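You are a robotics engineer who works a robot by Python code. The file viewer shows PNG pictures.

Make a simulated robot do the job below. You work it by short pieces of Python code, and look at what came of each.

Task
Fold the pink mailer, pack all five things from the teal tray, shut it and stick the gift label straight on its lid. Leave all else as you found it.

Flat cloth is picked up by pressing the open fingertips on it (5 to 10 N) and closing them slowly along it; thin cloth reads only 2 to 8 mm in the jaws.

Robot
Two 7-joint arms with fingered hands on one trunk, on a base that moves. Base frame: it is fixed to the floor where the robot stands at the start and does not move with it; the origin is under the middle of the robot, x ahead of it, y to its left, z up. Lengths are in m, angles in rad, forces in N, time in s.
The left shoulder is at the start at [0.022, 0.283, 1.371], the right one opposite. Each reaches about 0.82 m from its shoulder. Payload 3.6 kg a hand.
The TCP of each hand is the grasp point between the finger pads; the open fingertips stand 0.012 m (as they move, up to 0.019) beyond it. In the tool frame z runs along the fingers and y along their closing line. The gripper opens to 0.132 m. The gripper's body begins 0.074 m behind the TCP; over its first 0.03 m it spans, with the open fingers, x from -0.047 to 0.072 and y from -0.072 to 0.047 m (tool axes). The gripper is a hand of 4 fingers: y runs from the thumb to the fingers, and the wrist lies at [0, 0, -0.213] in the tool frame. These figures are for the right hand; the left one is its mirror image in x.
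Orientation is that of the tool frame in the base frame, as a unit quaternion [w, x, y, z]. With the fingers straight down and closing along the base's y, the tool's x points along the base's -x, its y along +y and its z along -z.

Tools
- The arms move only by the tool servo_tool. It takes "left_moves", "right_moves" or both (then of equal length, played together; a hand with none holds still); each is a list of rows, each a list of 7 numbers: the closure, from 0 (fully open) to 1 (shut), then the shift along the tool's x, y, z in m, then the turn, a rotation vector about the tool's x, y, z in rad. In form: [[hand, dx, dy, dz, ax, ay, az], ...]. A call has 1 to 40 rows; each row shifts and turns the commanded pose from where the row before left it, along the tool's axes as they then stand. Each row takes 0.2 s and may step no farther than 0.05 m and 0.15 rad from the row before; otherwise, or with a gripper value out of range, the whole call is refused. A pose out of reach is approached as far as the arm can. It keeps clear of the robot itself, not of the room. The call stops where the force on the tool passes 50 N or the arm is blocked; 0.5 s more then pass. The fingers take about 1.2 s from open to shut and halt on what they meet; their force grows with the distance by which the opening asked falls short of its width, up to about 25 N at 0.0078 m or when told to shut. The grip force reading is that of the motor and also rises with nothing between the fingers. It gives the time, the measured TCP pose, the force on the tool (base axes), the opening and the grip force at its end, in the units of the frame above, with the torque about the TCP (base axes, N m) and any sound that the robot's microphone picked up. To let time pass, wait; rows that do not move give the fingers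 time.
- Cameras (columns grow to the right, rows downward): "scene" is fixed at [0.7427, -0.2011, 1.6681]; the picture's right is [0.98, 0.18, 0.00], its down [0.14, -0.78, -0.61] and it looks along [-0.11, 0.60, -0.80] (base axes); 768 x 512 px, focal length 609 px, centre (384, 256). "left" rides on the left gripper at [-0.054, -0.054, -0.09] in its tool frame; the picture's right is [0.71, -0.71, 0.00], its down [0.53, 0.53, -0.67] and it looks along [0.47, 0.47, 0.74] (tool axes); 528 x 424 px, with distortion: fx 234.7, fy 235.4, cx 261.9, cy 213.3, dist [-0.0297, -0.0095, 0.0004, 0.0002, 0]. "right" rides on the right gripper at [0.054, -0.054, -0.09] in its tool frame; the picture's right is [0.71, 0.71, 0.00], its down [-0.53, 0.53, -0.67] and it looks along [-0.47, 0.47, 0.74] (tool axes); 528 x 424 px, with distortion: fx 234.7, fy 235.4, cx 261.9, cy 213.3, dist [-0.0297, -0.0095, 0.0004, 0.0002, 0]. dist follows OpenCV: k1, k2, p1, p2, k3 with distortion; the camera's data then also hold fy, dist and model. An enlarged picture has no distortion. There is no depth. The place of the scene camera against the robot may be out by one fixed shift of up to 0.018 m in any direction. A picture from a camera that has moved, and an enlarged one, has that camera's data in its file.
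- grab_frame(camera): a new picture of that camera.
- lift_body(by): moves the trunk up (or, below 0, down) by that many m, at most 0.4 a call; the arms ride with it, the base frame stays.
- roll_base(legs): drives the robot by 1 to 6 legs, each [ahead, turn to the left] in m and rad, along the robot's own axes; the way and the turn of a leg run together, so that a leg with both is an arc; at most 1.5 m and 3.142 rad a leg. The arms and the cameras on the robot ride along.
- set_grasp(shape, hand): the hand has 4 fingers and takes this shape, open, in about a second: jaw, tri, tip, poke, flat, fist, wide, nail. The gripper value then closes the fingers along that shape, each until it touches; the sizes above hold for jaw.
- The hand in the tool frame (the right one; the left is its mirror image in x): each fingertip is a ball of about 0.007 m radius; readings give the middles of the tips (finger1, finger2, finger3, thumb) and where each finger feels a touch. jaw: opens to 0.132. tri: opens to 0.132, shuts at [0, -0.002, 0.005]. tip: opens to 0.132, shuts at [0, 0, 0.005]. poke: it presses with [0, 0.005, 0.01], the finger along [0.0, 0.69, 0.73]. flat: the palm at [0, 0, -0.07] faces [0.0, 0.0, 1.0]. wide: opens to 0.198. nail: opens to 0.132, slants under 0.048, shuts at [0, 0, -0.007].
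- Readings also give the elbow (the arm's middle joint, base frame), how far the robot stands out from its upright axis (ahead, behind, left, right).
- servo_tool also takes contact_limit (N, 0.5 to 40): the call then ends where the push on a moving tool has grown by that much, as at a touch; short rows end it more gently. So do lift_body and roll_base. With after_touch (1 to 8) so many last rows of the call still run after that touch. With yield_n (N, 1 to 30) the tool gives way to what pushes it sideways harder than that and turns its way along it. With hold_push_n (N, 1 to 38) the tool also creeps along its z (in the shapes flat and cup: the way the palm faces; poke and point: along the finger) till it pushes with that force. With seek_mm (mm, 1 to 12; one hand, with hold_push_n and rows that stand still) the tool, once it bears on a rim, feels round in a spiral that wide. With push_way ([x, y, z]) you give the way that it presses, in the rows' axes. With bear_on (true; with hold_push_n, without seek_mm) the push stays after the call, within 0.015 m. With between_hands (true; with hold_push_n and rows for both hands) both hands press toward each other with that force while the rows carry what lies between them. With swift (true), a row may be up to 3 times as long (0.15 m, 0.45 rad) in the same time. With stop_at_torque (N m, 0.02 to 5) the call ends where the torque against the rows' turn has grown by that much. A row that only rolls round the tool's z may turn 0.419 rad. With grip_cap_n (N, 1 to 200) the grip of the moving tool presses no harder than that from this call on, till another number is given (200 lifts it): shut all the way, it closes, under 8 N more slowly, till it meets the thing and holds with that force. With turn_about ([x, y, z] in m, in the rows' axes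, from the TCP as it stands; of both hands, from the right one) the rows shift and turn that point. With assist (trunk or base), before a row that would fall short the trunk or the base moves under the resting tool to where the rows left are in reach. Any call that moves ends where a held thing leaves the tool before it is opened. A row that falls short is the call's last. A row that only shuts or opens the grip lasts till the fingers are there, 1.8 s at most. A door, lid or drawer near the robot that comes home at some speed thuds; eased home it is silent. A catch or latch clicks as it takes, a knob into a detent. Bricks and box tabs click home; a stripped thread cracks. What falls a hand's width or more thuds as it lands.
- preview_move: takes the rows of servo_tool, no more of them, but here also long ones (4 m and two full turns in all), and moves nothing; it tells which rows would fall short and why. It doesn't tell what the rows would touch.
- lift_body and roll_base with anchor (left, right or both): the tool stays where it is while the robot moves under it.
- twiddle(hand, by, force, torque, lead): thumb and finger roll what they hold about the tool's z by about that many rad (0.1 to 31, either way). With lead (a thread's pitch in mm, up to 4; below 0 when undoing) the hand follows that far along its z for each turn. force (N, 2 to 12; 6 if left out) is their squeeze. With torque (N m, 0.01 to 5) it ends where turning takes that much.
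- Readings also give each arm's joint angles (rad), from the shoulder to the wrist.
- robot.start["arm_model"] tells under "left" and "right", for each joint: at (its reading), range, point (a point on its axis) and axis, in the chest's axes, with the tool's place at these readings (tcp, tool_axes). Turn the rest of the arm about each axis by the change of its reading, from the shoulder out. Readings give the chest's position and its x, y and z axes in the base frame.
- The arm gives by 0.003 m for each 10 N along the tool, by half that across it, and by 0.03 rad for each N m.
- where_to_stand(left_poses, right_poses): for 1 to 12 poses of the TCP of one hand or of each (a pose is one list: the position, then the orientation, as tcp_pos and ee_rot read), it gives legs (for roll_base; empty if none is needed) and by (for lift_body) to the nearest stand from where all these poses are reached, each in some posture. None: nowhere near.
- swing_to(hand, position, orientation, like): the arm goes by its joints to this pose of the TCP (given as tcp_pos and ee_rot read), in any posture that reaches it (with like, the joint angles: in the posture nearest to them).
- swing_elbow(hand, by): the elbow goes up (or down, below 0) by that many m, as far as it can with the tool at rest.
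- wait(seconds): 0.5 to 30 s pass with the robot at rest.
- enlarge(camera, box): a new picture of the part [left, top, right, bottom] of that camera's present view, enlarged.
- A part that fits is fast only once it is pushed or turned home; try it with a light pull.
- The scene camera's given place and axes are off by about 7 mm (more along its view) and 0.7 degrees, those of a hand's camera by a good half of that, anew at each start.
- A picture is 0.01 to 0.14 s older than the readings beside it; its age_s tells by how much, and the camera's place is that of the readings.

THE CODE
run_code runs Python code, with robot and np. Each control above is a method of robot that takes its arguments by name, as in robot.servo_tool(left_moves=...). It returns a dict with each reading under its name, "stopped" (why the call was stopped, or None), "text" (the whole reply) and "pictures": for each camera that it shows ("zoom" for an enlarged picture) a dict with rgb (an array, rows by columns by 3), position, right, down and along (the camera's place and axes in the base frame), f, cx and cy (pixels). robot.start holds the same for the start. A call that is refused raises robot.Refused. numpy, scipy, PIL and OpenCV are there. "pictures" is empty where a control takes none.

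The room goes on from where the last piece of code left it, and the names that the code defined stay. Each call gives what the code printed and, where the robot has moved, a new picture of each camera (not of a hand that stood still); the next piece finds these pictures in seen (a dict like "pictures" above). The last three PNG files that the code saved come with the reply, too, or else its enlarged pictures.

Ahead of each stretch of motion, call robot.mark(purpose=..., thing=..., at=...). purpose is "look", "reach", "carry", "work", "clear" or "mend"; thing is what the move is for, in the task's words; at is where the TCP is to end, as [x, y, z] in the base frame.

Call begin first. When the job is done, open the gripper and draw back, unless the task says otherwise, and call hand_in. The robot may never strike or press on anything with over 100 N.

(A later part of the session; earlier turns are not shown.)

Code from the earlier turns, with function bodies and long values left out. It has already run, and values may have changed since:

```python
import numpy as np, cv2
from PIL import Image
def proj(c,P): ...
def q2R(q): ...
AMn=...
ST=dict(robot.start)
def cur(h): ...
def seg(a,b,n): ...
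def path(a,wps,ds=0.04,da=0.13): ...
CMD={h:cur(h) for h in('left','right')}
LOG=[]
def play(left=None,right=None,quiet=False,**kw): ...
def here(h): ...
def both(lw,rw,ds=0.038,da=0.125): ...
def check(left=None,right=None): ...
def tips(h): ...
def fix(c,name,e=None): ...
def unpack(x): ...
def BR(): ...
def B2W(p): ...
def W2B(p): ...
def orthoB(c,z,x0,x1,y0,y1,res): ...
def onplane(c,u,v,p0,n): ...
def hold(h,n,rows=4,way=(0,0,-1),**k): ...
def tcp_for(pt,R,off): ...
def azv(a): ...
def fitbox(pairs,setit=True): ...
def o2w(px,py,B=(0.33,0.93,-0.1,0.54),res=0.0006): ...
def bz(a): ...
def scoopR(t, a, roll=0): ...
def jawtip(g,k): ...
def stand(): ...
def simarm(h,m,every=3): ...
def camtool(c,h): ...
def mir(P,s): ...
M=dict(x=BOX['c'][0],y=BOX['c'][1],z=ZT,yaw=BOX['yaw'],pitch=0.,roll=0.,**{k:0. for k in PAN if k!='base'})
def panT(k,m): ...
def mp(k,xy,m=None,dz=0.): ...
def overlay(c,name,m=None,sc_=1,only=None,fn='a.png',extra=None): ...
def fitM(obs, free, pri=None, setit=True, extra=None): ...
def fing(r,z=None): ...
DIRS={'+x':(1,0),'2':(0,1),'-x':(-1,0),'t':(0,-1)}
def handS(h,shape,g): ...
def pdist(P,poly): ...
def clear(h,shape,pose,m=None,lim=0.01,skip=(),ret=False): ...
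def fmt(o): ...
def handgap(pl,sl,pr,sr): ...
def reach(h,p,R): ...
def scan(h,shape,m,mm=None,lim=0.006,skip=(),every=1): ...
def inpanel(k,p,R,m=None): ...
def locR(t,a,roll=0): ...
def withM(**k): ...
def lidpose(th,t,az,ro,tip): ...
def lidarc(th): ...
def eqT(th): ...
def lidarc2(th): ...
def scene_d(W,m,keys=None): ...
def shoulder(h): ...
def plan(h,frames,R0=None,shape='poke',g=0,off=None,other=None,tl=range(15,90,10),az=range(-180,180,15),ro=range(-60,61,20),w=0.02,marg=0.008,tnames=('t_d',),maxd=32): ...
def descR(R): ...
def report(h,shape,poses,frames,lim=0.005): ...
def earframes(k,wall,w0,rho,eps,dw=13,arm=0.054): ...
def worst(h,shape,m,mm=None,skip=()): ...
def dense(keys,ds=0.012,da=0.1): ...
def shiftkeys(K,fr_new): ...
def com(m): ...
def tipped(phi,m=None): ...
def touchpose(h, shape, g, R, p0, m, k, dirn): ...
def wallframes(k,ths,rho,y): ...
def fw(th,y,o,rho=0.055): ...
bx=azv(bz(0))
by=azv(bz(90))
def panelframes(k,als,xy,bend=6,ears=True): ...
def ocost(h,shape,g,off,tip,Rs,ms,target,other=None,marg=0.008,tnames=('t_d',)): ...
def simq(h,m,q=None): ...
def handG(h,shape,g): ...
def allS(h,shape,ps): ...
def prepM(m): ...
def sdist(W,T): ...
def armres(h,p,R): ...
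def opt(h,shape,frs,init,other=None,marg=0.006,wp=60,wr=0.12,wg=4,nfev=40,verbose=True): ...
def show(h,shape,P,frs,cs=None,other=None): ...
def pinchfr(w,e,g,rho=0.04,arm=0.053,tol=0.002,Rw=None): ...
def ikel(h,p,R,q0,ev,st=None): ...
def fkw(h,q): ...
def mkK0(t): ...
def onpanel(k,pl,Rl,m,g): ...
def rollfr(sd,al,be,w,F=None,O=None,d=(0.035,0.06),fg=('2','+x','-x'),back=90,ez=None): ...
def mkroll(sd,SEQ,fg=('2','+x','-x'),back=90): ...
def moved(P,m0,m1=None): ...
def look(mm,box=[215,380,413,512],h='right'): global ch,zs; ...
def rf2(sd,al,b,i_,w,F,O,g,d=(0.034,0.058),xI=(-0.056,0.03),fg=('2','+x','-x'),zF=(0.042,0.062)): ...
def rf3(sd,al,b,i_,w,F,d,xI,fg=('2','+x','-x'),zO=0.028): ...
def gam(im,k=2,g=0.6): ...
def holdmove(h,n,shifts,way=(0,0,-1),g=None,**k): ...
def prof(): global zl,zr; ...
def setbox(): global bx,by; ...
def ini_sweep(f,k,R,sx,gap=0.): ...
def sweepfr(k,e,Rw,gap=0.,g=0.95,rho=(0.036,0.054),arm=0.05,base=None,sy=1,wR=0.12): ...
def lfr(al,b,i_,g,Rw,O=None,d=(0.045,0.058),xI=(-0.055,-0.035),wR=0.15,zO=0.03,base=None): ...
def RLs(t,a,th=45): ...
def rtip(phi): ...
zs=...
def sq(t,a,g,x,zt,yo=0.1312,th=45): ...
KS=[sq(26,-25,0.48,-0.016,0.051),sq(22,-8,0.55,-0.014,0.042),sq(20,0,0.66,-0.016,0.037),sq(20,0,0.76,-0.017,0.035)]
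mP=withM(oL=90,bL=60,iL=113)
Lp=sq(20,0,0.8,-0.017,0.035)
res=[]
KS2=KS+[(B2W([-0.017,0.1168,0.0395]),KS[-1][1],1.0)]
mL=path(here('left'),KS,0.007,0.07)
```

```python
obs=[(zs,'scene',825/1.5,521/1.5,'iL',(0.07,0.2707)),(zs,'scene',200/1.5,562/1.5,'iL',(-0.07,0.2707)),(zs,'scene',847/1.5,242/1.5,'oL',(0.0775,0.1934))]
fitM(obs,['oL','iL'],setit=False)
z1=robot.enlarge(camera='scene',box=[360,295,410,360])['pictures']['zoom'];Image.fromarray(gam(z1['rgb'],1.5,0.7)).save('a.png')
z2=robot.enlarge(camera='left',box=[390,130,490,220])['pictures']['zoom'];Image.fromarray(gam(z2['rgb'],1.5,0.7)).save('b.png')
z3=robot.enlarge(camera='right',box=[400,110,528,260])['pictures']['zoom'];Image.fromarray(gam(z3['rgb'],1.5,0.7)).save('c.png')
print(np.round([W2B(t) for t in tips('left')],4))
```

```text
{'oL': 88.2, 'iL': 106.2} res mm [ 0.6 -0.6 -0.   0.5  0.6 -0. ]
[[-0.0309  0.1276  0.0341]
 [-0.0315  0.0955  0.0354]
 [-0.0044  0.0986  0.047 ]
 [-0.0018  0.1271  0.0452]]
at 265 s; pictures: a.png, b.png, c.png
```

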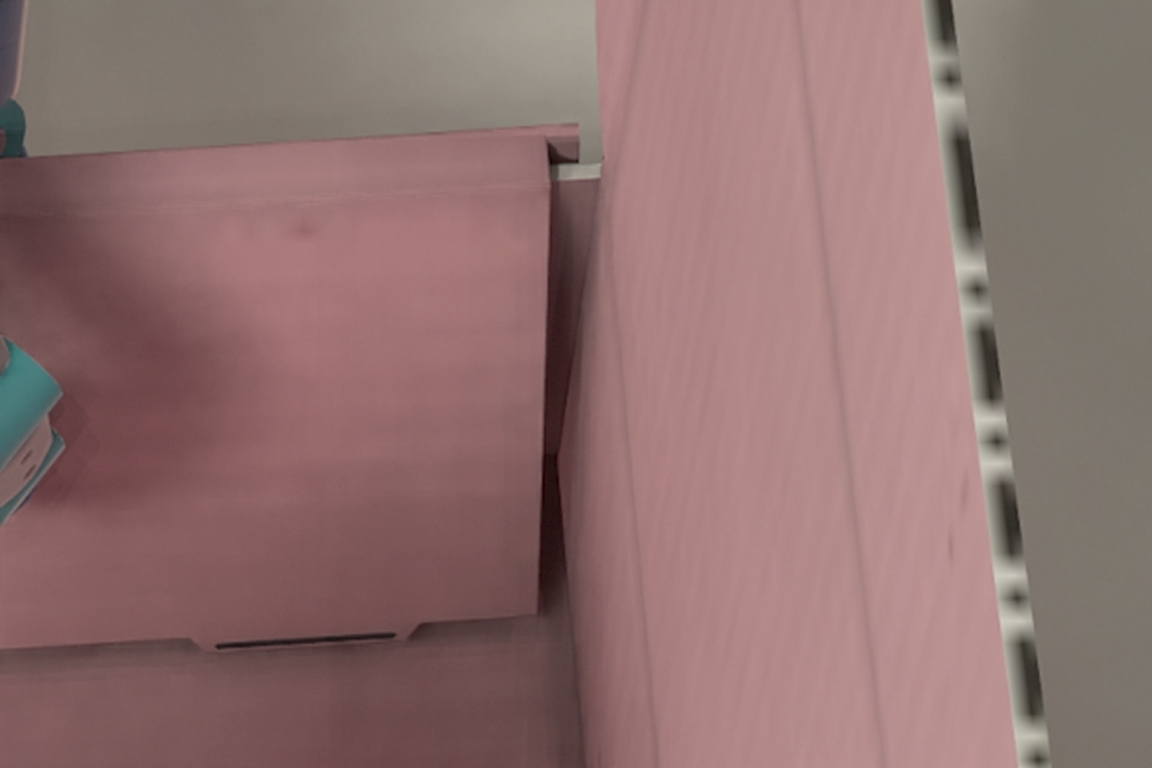

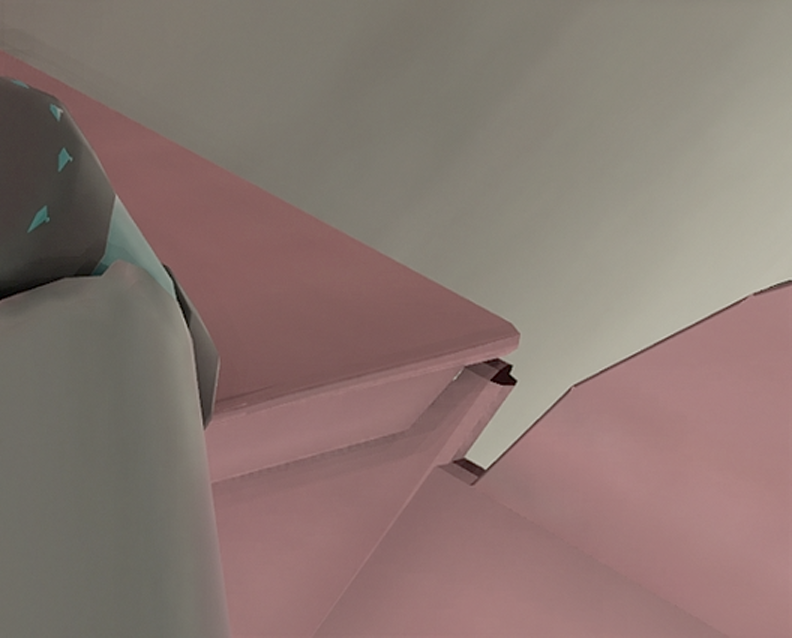

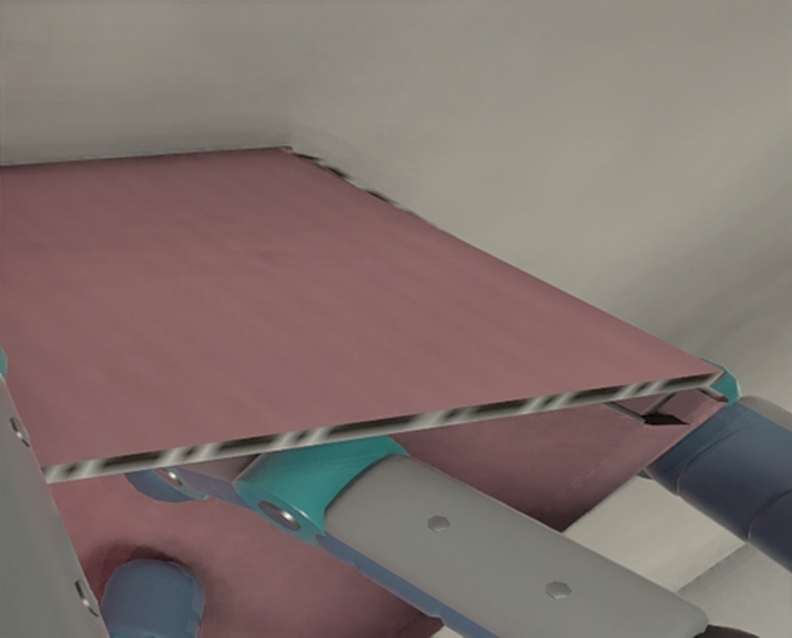

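```python
pL=B2W([-0.017,0.1160,0.0395]);mL=seg(here('left'),(pL,KS[-1][1],1.0),4)+[(pL,KS[-1][1],1.0)]*2
robot.mark(purpose='work',thing='pink mailer (press the left inner wall out against the ears)',at=[float(x) for x in pL])
play(left=mL,grip_cap_n=25)
look(M,[260,270,430,383],'left')
z2=robot.enlarge(camera='left',box=[390,130,490,220])['pictures']['zoom'];Image.fromarray(gam(z2['rgb'],1.5,0.7)).save('b.png')
print(np.round([W2B(t) for t in tips('left')],4))
```

```text
t 267.0 stopped: None
left p [0.5742, 0.2549, 0.8652] F [-1.5, 0.7, 5.4] T [0.07, 0.01, -0.23] gap 0.0325 ff 25.2 q [0.466, 0.232, -0.592, 1.866, 0.239, -1.806, -1.609] elbow [0.2759 0.3712 0.9539] v=0.276
right p [0.5556, 0.0927, 0.8632] F [0.7, -1.7, 19.5] T [0.1, -0.12, -0.06] gap 0.0186 ff 22.1 q [1.091, 0.497, -1.325, 1.792, 1.115, -1.278, 0.705] elbow [ 0.5922 -0.2395  1.1058] v=-0.400
  > left_touch: [[-0.0133, 0.0032, 0.0059], [-0.0034, 0.0072, 0.0041], [0.008, -0.0033, 0.0041], [0.0032, -0.012, -0.0001]]
  > right_touch: [[0.0059, 0.0022, 0.0066], [0.0031, 0.0054, 0.0057], [-0.0051, -0.003, 0.0062], [-0.0023, -0.0061, 0.0014]]
  > left joints allow a turn about the tool's z of: [3.142, -1.222]
[[-0.0288  0.1269  0.0382]
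 [-0.0255  0.1093  0.0426]
 [-0.013   0.1083  0.047 ]
 [-0.0104  0.1267  0.0458]]
at 267 s; pictures: scene, left, a.png, b.png
```

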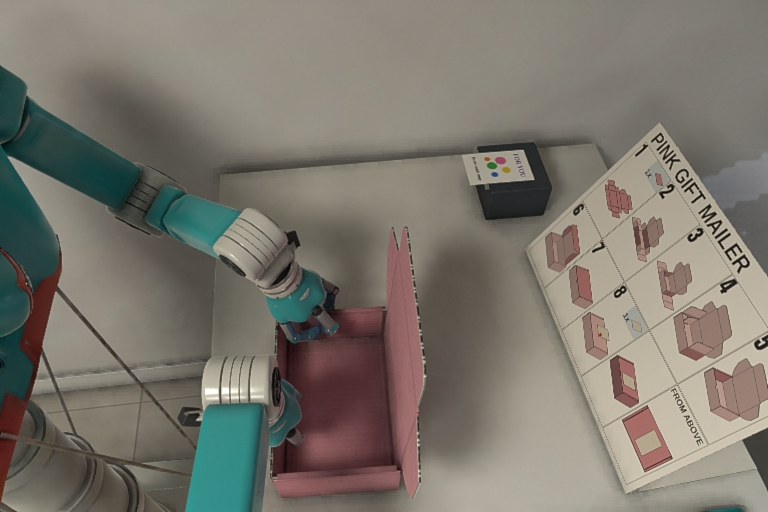

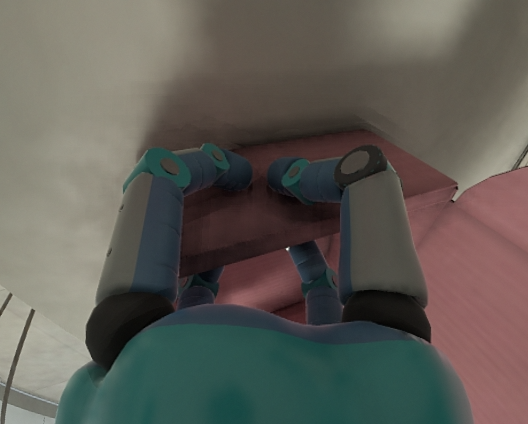

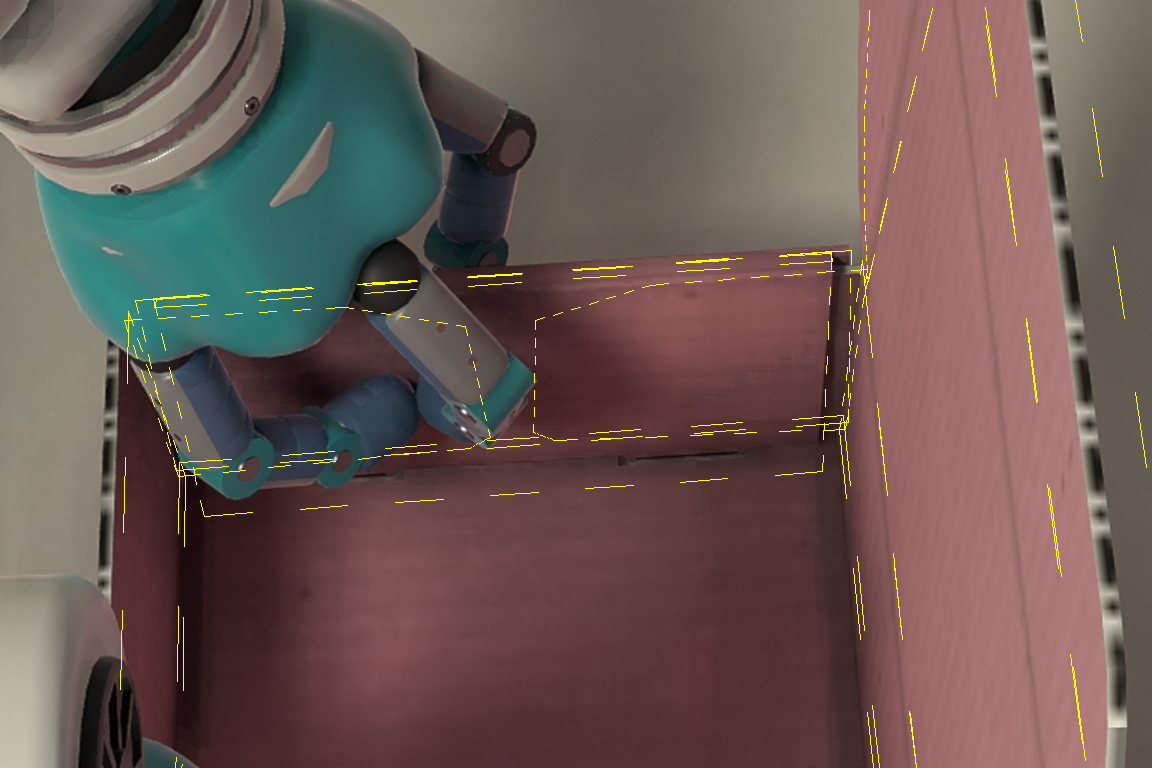

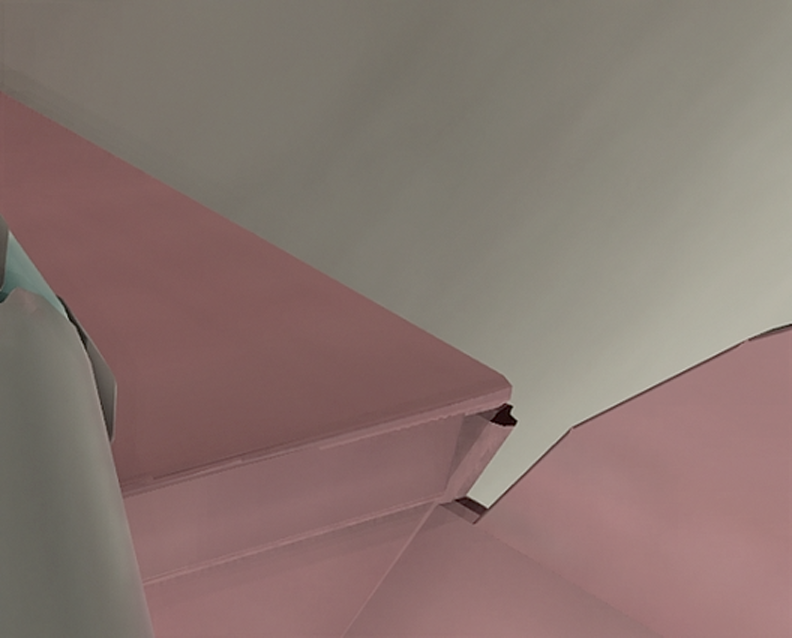

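```python
z1=robot.enlarge(camera='scene',box=[340,295,400,345])['pictures']['zoom'];Image.fromarray(gam(z1['rgb'],2,0.6)).save('a.png')
z1b=robot.enlarge(camera='scene',box=[285,320,345,360])['pictures']['zoom'];Image.fromarray(gam(z1b['rgb'],1.5,0.6)).save('b.png')
z3=robot.enlarge(camera='right',box=[400,110,528,260])['pictures']['zoom'];Image.fromarray(gam(z3['rgb'],1.5,0.7)).save('c.png')
print(ST['text'] if 'text' in ST else '')
```

```text
time: 0.0
left_tcp_pos: [0.3497, 0.3668, 0.9934]
left_ee_rot: [-0.001, 0.0, 1.0, 0.0]
left_ft_force: [-0.5, -0.2, 1.1]
left_torque: [-0.02, 0.0, 0.03]
left_finger_gap: 0.132
left_finger_force: 0.0
left_shape: jaw
left_fingertips: [[-0.0733, 0.0004, 0.0044], [0.0003, 0.0733, 0.0053], [0.0723, 0.0003, 0.0047], [-0.0012, -0.0735, 0.0046]]
left_joint angles: [0.122, 0.562, -0.086, 2.002, 0.634, -1.998, 1.929]
left_elbow: [0.09, 0.4438, 1.1135]
right_tcp_pos: [0.4182, 0.0332, 1.1231]
right_ee_rot: [-0.001, 0.0, 1.0, 0.0]
right_ft_force: [0.7, 0.9, 0.0]
right_torque: [0.01, 0.01, 0.01]
right_finger_gap: 0.1319
right_finger_force: 0.2
right_shape: jaw
right_fingertips: [[0.0726, 0.0005, 0.0055], [0.0009, 0.0721, 0.0054], [-0.0717, -0.0004, 0.005], [0.0003, -0.073, 0.005]]
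right_joint angles: [1.269, 0.178, -1.033, 1.429, 1.206, -1.77, -0.19]
right_elbow: [0.3351, -0.2435, 1.2924]
trunk travel left (down, up): [-0.646, 0.029]
robot x, y, heading: [-0.0014, -0.0003, 0.004]
stands out: [0.498, 0.25, 0.517, 0.346]
chest position: [0.0008, 0.0002, 1.3702]
chest axes: [[1.0, 0.0, -0.001], [0.0, 1.0, 0.0], [0.001, 0.0, 1.0]]
at 267 s; pictures: a.png, b.png, c.png
```

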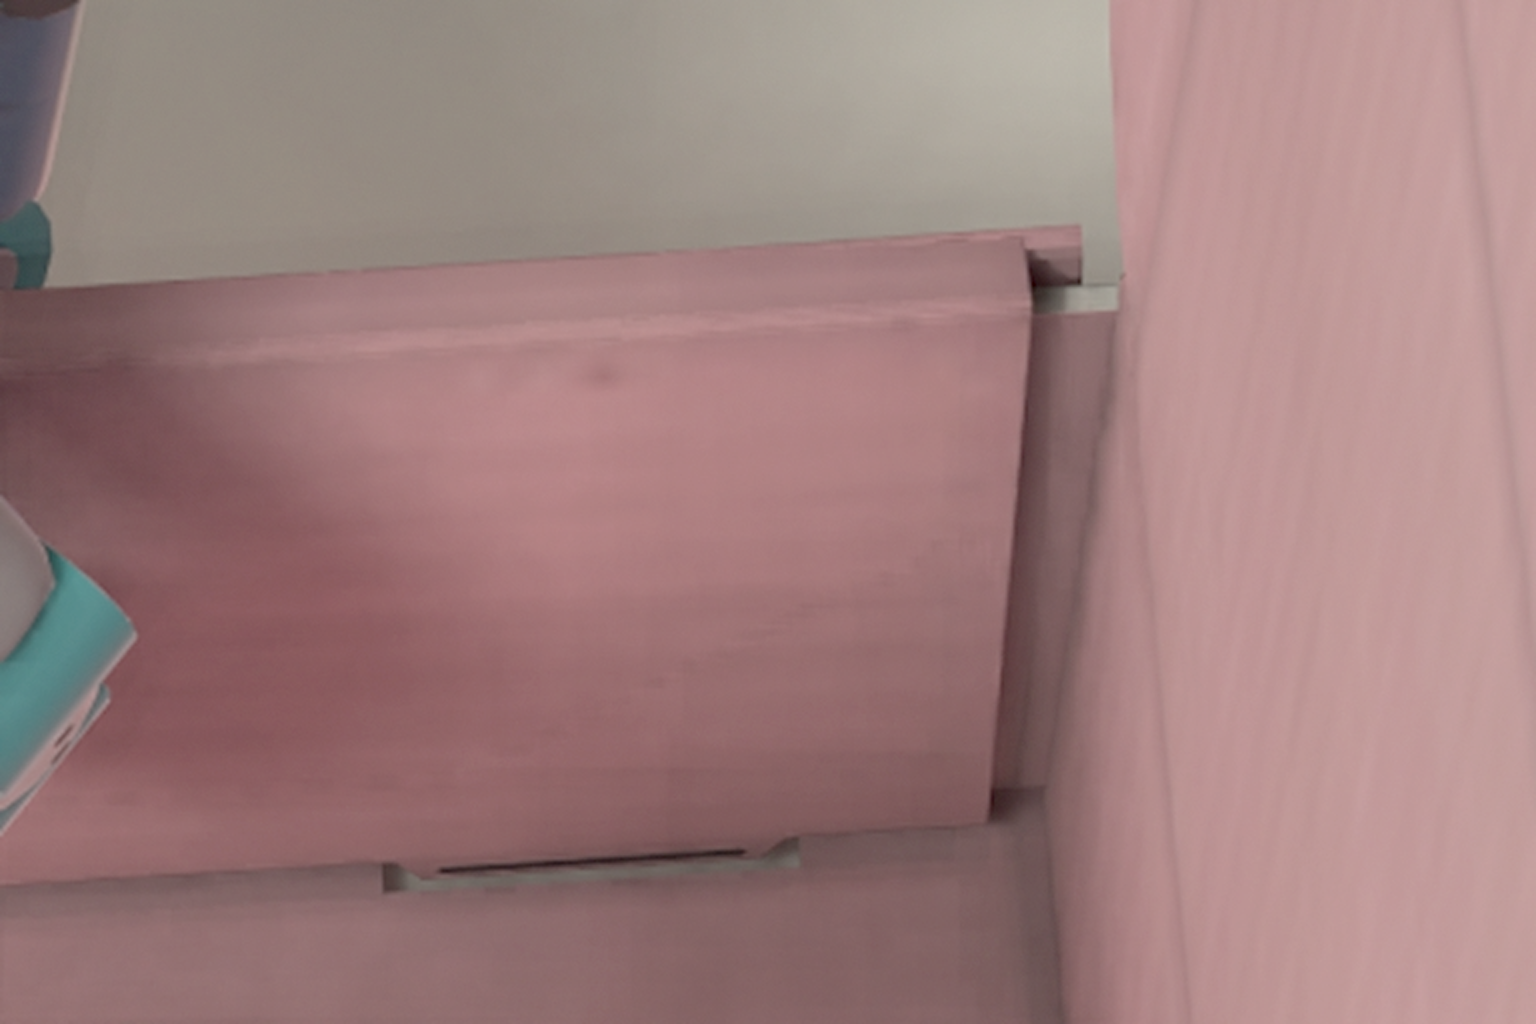

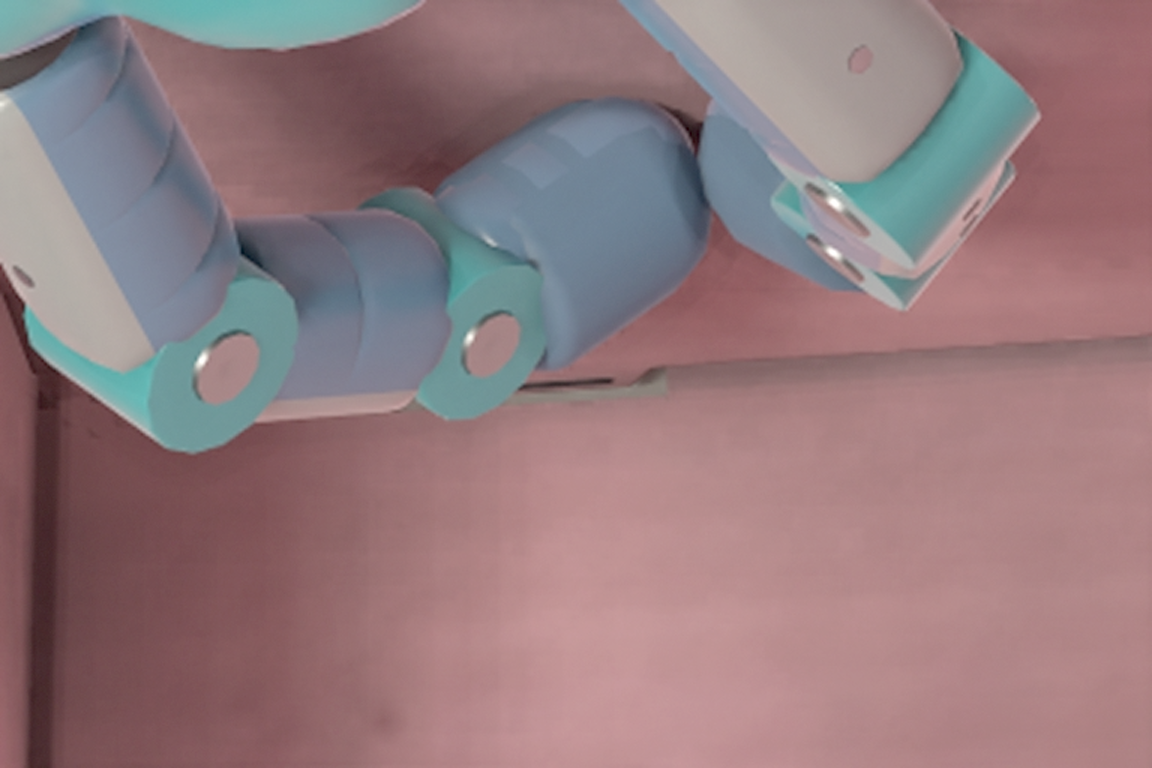

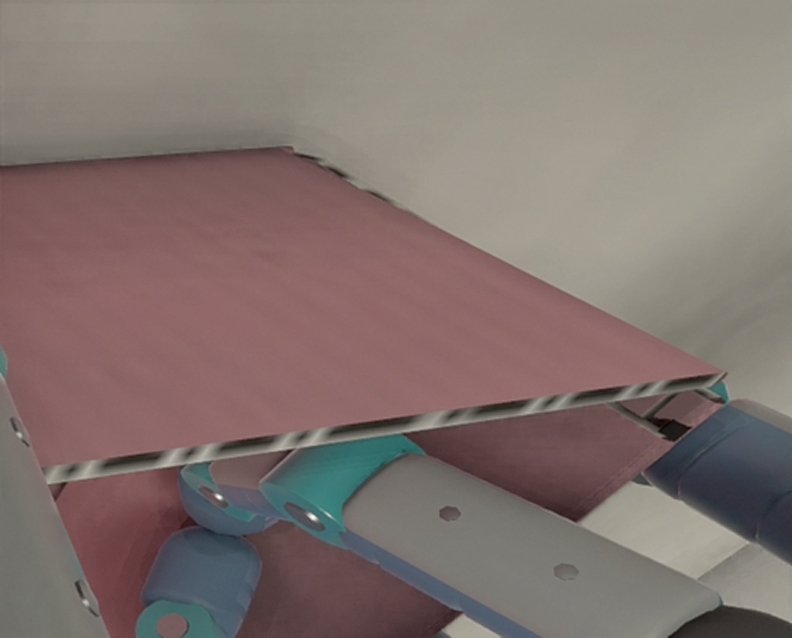

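```python
z2=robot.enlarge(camera='left',box=[420,165,480,215])['pictures']['zoom'];Image.fromarray(gam(z2['rgb'],2,0.6)).save('a.png')
print(z2['rgb'].shape,z1['rgb'].shape)
def drawpts(z,name,ms,fn,k=2,g=0.6):
    im=gam(z['rgb'],k,g);c=fix(z,name)
    for m,col in ms:
        P=[mp('oL',(0.073,0.18),m,-0.0024),mp('oL',(0.073,0.1934),m,-0.0024),mp('bL',(0.073,0.1934),m,-0.0024),mp('bL',(0.073,0.2),m,-0.0024),mp('iL',(0.073,0.2),m,-0.0024),mp('iL',(0.07,0.2707),m,-0.0024),mp('iL',(0.0,0.2707),m,-0.0024)]
        uv=(proj(c,np.array(P))*k).astype(int)
        for a,b in zip(uv[:-1],uv[1:]): cv2.line(im,tuple(map(int,a)),tuple(map(int,b)),col,1)
    Image.fromarray(im).save(fn)
ms=[(withM(oL=90,bL=50,iL=129),(255,255,0)),(withM(oL=90,bL=70,iL=110),(0,255,0)),(withM(oL=90,bL=90,iL=90),(0,255,255))]
drawpts(z2,'left',ms,'b.png');drawpts(z1,'scene',ms,'c.png')
```

```text
(425, 528, 3) (512, 768, 3)
at 267 s; pictures: a.png, b.png, c.png
```

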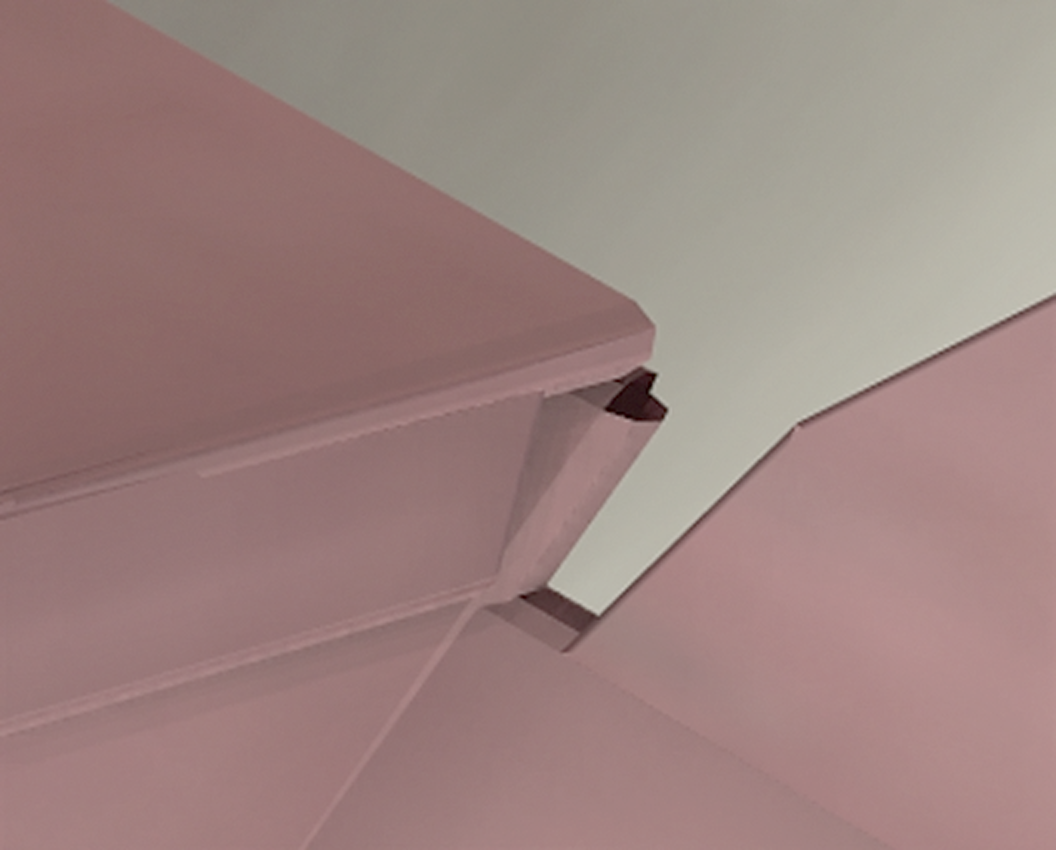

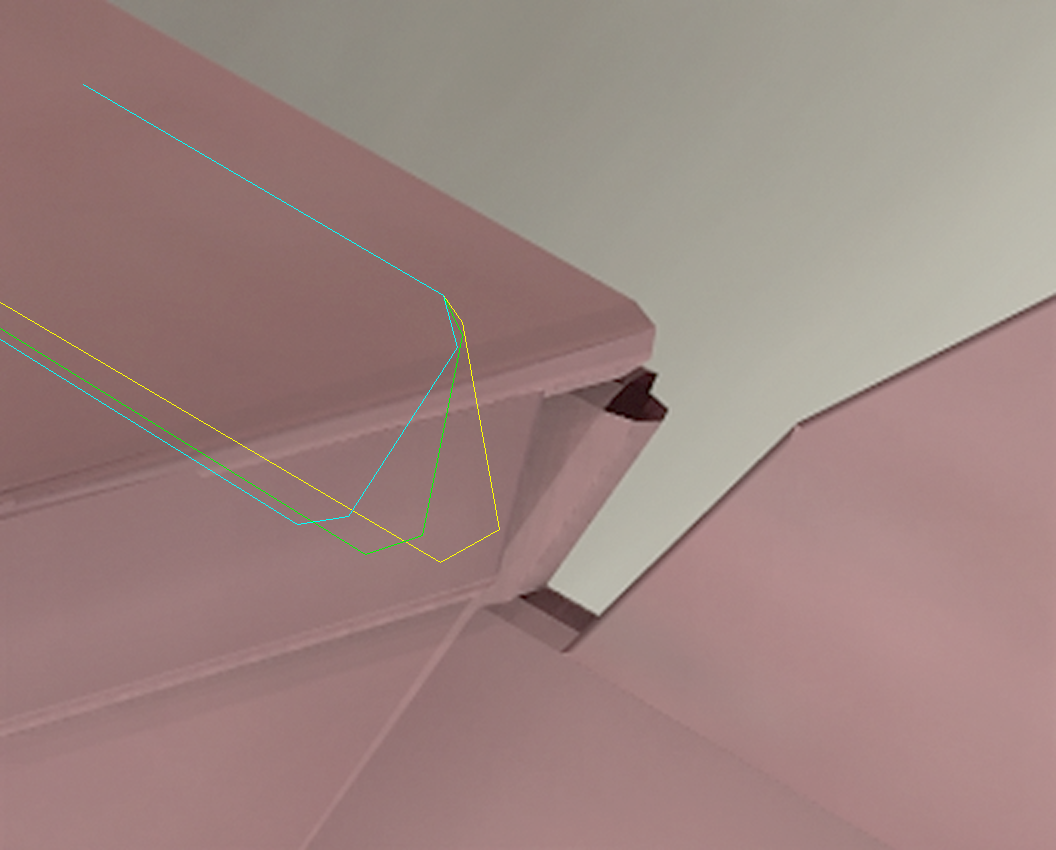

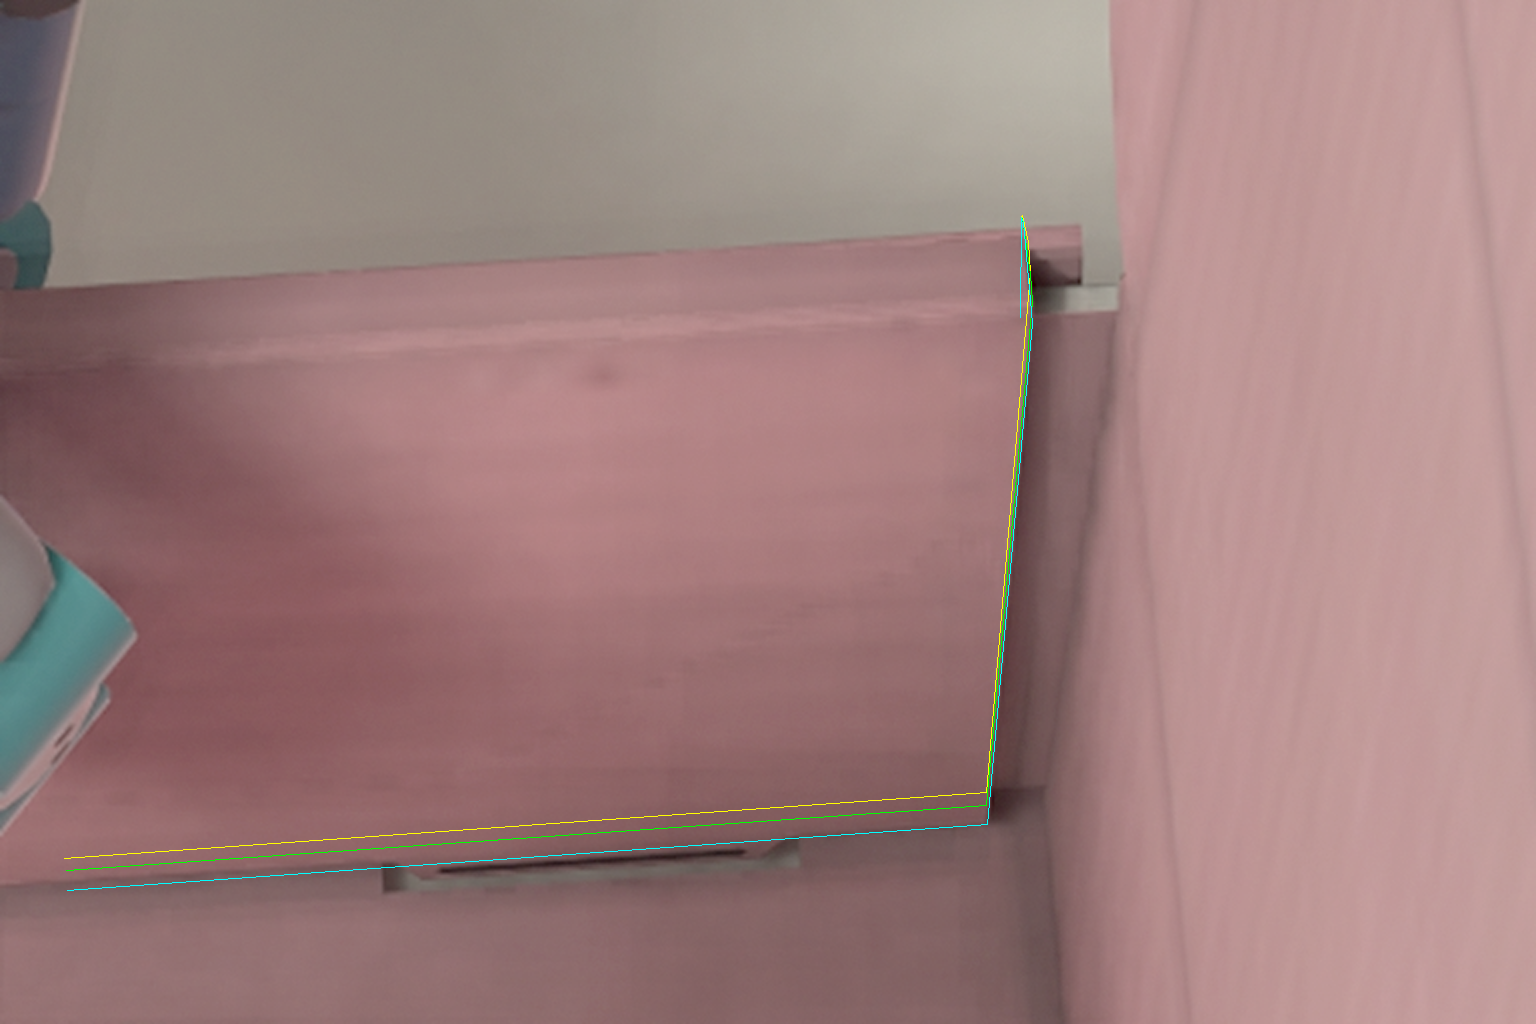

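```python
robot.mark(purpose='work',thing='pink mailer (press the left wall down so its tabs drop into the slots)',at=[float(x) for x in cur('left')[0]-[0,0,0.004]])
r=hold('left',32,rows=8);print([l for l in r['text'].split('\n') if not l.startswith(('left_','right_'))])
z2=robot.enlarge(camera='left',box=[420,150,490,215])['pictures']['zoom'];drawpts(z2,'left',ms,'b.png')
z1=robot.enlarge(camera='scene',box=[340,295,400,345])['pictures']['zoom'];Image.fromarray(gam(z1['rgb'],2,0.6)).save('a.png')
print(np.round([W2B(t) for t in tips('left')],4))
```

```text
t 268.7 stopped: None
left p [0.5742, 0.2548, 0.8648] F [-5.2, 2.3, 30.7] T [0.16, 0.12, -0.22] gap 0.0318 ff 24.6 q [0.464, 0.234, -0.595, 1.864, 0.234, -1.794, -1.607] elbow [0.2727 0.3743 0.9544] v=0.280
  > left_touch: [[-0.013, 0.003, 0.0073], [-0.0034, 0.0078, 0.0048], [0.0084, -0.0039, 0.0045], [0.002, -0.0118, 0.0007]]
  > right_touch: [[0.0065, 0.003, 0.006], [0.0033, 0.0052, 0.0061], [-0.0053, -0.003, 0.0048], [-0.0014, -0.0055, 0.0013]]
  > left joints allow a turn about the tool's z of: [3.142, -1.396]
['time: 268.7', "left joints allow a turn about the tool's z of: [3.142, -1.396]", 'trunk travel left (down, up): [-0.496, 0.18]', 'robot x, y, heading: [0.1912, 0.0074, 0.288]', 'stands out: [0.478, 0.261, 0.392, 0.405]', 'chest position: [0.1856, 0.0054, 1.2195]', 'chest axes: [[0.9584, 0.2852, -0.0081], [-0.2852, 0.9585, 0.0003], [0.0079, 0.0021, 1.0]]']
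[[-0.0287  0.1268  0.0377]
 [-0.0256  0.1092  0.0421]
 [-0.0131  0.1082  0.0467]
 [-0.0104  0.1266  0.0455]]
at 269 s; pictures: scene, b.png, a.png
```

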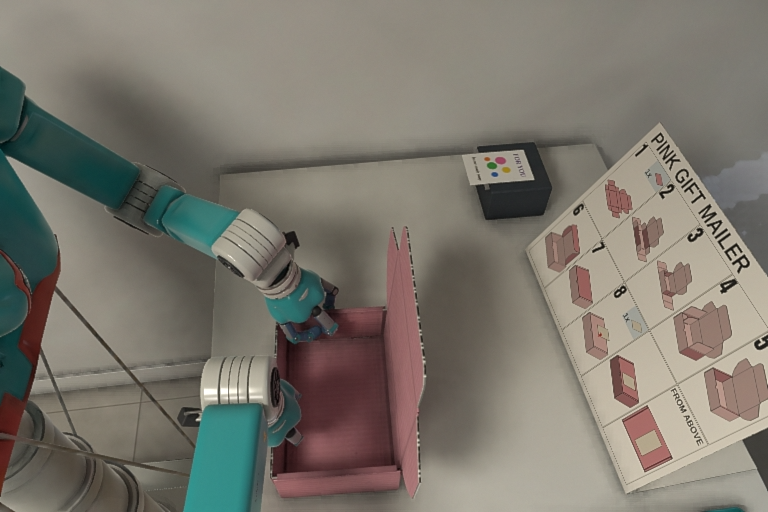

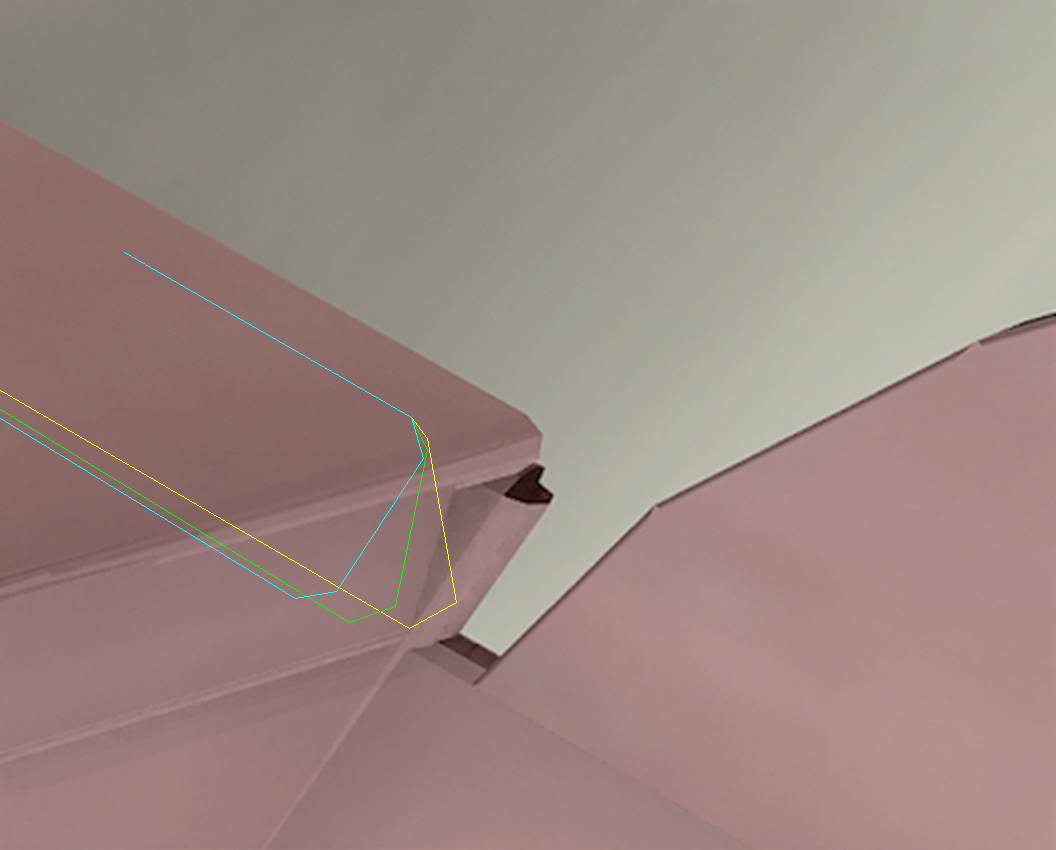

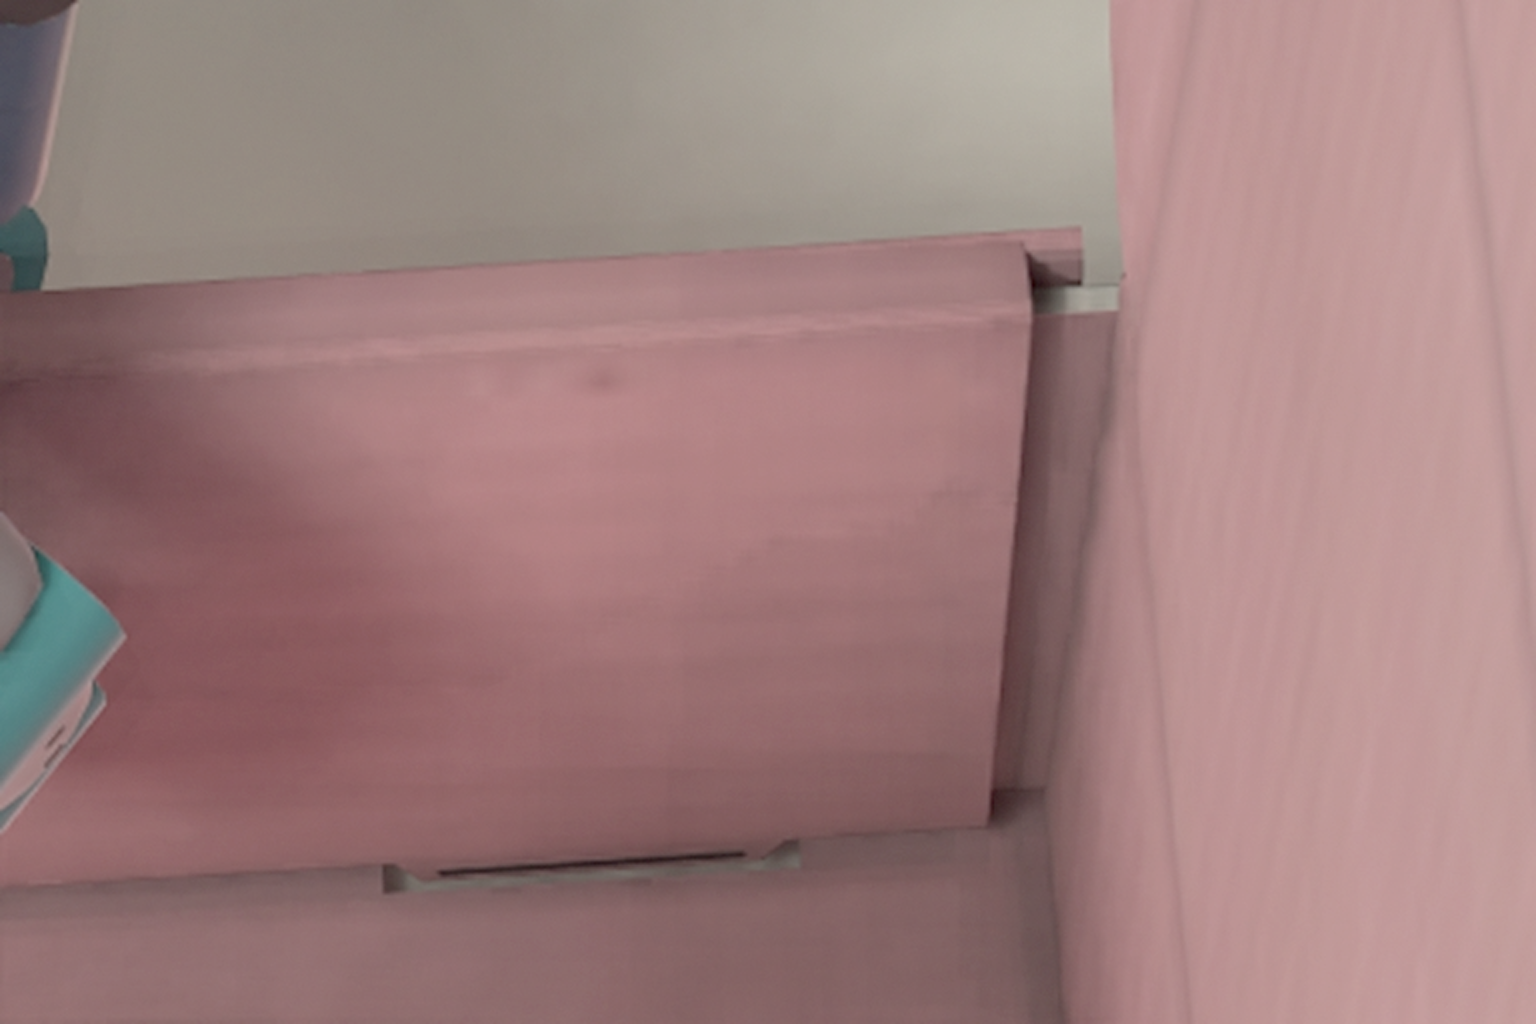

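```python
M.update(oL=90,bL=75,iL=105);Lp=(cur('left')[0],cur('left')[1],0.85)
res=[]
for t in(10,15,20):
  for a in(30,45,60,75):
    for th in(135,150,165,180,-135,-90,-75,-60,-45):
      for x in(0.04,0.046,0.052):
        R=RLs(t,a,th);p=B2W([x,0.117,0.088])-R@np.array([0,0,0.004]);ps=(p,R,1.0)
        o=clear('right','jaw',ps,M,0.02,skip=[(f+'_d',k) for f in DIRS for k in('oL','bL','iL','beL')]+[(f+'_m',k) for f in DIRS for k in('oL','bL','iL','beL')])
        hg=handgap(Lp,'jaw',ps,'jaw');wd=np.linalg.norm(p-0.213*R[:,2]-shoulder('right'))
        res.append((round(float(min(min(o.values(),default=0.02),hg[0])),3),t,a,th,x,round(float(wd),3),fmt(o)[:60],hg))
res.sort(key=lambda r:-r[0])
for r in [r for r in res if r[5]<0.585][:16]: print(r)
```

```text
(0.011, 20, 60, 135, 0.046, 0.573, '2_m/lid:11 2_p/lid:12 +x_m/flL:14 +x_p/flL:15 2_d/lid:17 2_d', (np.float64(0.011), '+x_p', '-x_m'))
(0.011, 20, 60, -45, 0.046, 0.573, 't_m/lid:11 t_p/lid:12 -x_m/flL:14 -x_p/flL:15 t_d/lid:17 t_d', (np.float64(0.011), '+x_p', '+x_m'))
(0.009, 20, 75, 150, 0.04, 0.578, '2_m/lid:9 2_p/lid:9 body/lid:15 2_m/flL:17 2_d/lid:19 2_d/fl', (np.float64(0.01), 'body', 't_p'))
(0.008, 15, 60, 135, 0.04, 0.584, '2_m/lid:16 2_p/lid:17 +x_m/flL:18 +x_p/flL:19', (np.float64(0.008), '+x_p', '-x_m'))
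(0.008, 15, 60, -45, 0.04, 0.584, 't_m/lid:16 t_p/lid:17 -x_m/flL:18 -x_p/flL:19', (np.float64(0.008), '+x_p', '+x_m'))
(0.008, 20, 75, 135, 0.04, 0.578, '2_m/lid:14 2_p/lid:14 +x_m/flL:17 +x_p/flL:17 body/lid:19', (np.float64(0.008), '+x_p', '-x_m'))
(0.008, 20, 75, 135, 0.046, 0.583, '2_m/lid:8 2_p/lid:8 +x_m/flL:11 +x_p/flL:11 body/lid:13 body', (np.float64(0.014), '+x_p', '-x_m'))
(0.008, 20, 75, -45, 0.04, 0.578, 't_m/lid:14 t_p/lid:14 -x_m/flL:17 -x_p/flL:17 body/lid:19', (np.float64(0.008), '+x_p', '+x_m'))
(0.008, 20, 75, -45, 0.046, 0.583, 't_m/lid:8 t_p/lid:8 -x_m/flL:11 -x_p/flL:11 body/lid:13 body', (np.float64(0.014), '+x_p', '+x_m'))
(0.006, 15, 60, 150, 0.04, 0.584, '2_m/lid:11 2_p/lid:11 2_m/flL:17 2_p/flL:19 body/lid:19 2_d/', (np.float64(0.006), 'body', 't_p'))
(0.006, 20, 45, 135, 0.052, 0.574, '2_m/lid:9 2_p/lid:10 +x_m/flL:12 2_d/lid:12 +x_p/flL:13 2_d/', (np.float64(0.006), 'wrist', 'wrist'))
(0.006, 20, 45, -60, 0.052, 0.574, '-x_m/flL:6 -x_p/flL:7 -x_d/flL:11 -x_p/lid:12 -x_m/lid:12 -x', (np.float64(0.006), 'wrist', 'wrist'))
(0.006, 20, 45, -45, 0.052, 0.574, 't_m/lid:9 t_p/lid:10 -x_m/flL:12 t_d/lid:12 -x_p/flL:13 t_d/', (np.float64(0.006), 'wrist', 'wrist'))
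(0.006, 20, 60, 150, 0.04, 0.569, '2_m/lid:12 2_p/lid:13 2_m/flL:19', (np.float64(0.006), 'body', 't_p'))
(0.006, 20, 60, 150, 0.046, 0.573, '2_m/lid:6 2_p/lid:7 2_m/flL:14 2_d/lid:15 2_d/flL:15 body/li', (np.float64(0.011), 'body', 't_p'))
(0.006, 20, 60, -60, 0.046, 0.573, '-x_m/flL:8 -x_p/flL:9 -x_p/lid:12 -x_m/lid:13 -x_d/flL:16 t_', (np.float64(0.006), '+x_p', '+x_m'))
at 269 s; pictures: none, as the robot has not moved
```

```python
RP=RLs(19,60,-45)
def lowtip(R,g=1.0):
    T=np.array([jawtip(g,k) for k in('t','-x','2','+x')])@R.T;return T@BR()
print(np.round(lowtip(RP),4))
p0,R0=cur('right');CMD['right']=(p0-np.array([0,0,0.008]),CMD['right'][1])
Tb=lowtip(RP);lo=Tb[np.argsort(Tb[:,2])[:2]].mean(0)
pP=B2W(np.array([0.043,0.1155,0.0765+0.0075])-lo);print(W2B(pP),lo)
wp=[(p0+[0,0,0.001],R0,0.84),(p0+np.array([0,0,0.048])+bx*0.004,R0,0.84),(B2W([-0.02,-0.02,0.112]),RLs(18,70,-90),0.95),(B2W([0.035,0.04,0.108]),RP,1.0),(pP+np.array([0,0,0.012])-by*0.02,RP,1.0),(pP+np.array([0,0,0.006]),RP,1.0)]
mR=[wp[0],wp[0]]+path(wp[0],wp[1:],0.03,0.14)
scan('right','jaw',mR,M,0.008)
print(len(mR),[float(handgap(Lp,'jaw',ps,'jaw')[0]) for ps in mR]);simarm('right',mR,4);check(right=mR)
```

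```text
[[ 0.0058 -0.0035 -0.0053]
 [ 0.0056  0.006  -0.0025]
 [-0.0042  0.0063 -0.0041]
 [-0.004  -0.0032 -0.0069]]
[0.0421 0.1188 0.0901] [ 0.0009 -0.0033 -0.0061]
0 2_d/front:2 -x_d/front:3 t_d/front:5 +x_d/front:5
1 2_d/front:2 -x_d/front:3 t_d/front:5 +x_d/front:5
2 t_d/front:1 +x_d/front:2 2_d/front:6 -x_d/front:6
3 t_d/front:4
4 t_d/front:6
18 +x_d/iL:6 +x_d/bL:6
19 [0.083, 0.083, 0.083, 0.08, 0.075, 0.071, 0.067, 0.065, 0.063, 0.063, 0.053, 0.045, 0.038, 0.032, 0.028, 0.026, 0.012, 0.016, 0.01]
0 [ 1.08  0.49 -1.33  1.78  1.11 -1.27  0.7 ] e0.0000 elbow u0.494 v-0.399 z1.107
4 [ 1.17  0.52 -1.28  1.81  1.21 -1.32  0.58] e0.0000 elbow u0.506 v-0.401 z1.138
8 [ 1.24  0.53 -1.3   1.72  1.26 -1.22  0.  ] e0.0000 elbow u0.513 v-0.396 z1.159
12 [ 1.32  0.42 -1.34  1.51  1.3  -1.15 -0.58] e0.0000 elbow u0.522 v-0.358 z1.172
16 [ 1.4   0.21 -1.36  1.18  1.35 -1.1  -1.08] e0.0000 elbow u0.522 v-0.287 z1.175
18 [ 1.43  0.01 -1.35  0.9   1.37 -1.08 -1.16] e0.0000 elbow u0.507 v-0.227 z1.169
PREVIEW: every row is in reach
at 269 s; pictures: scene
```

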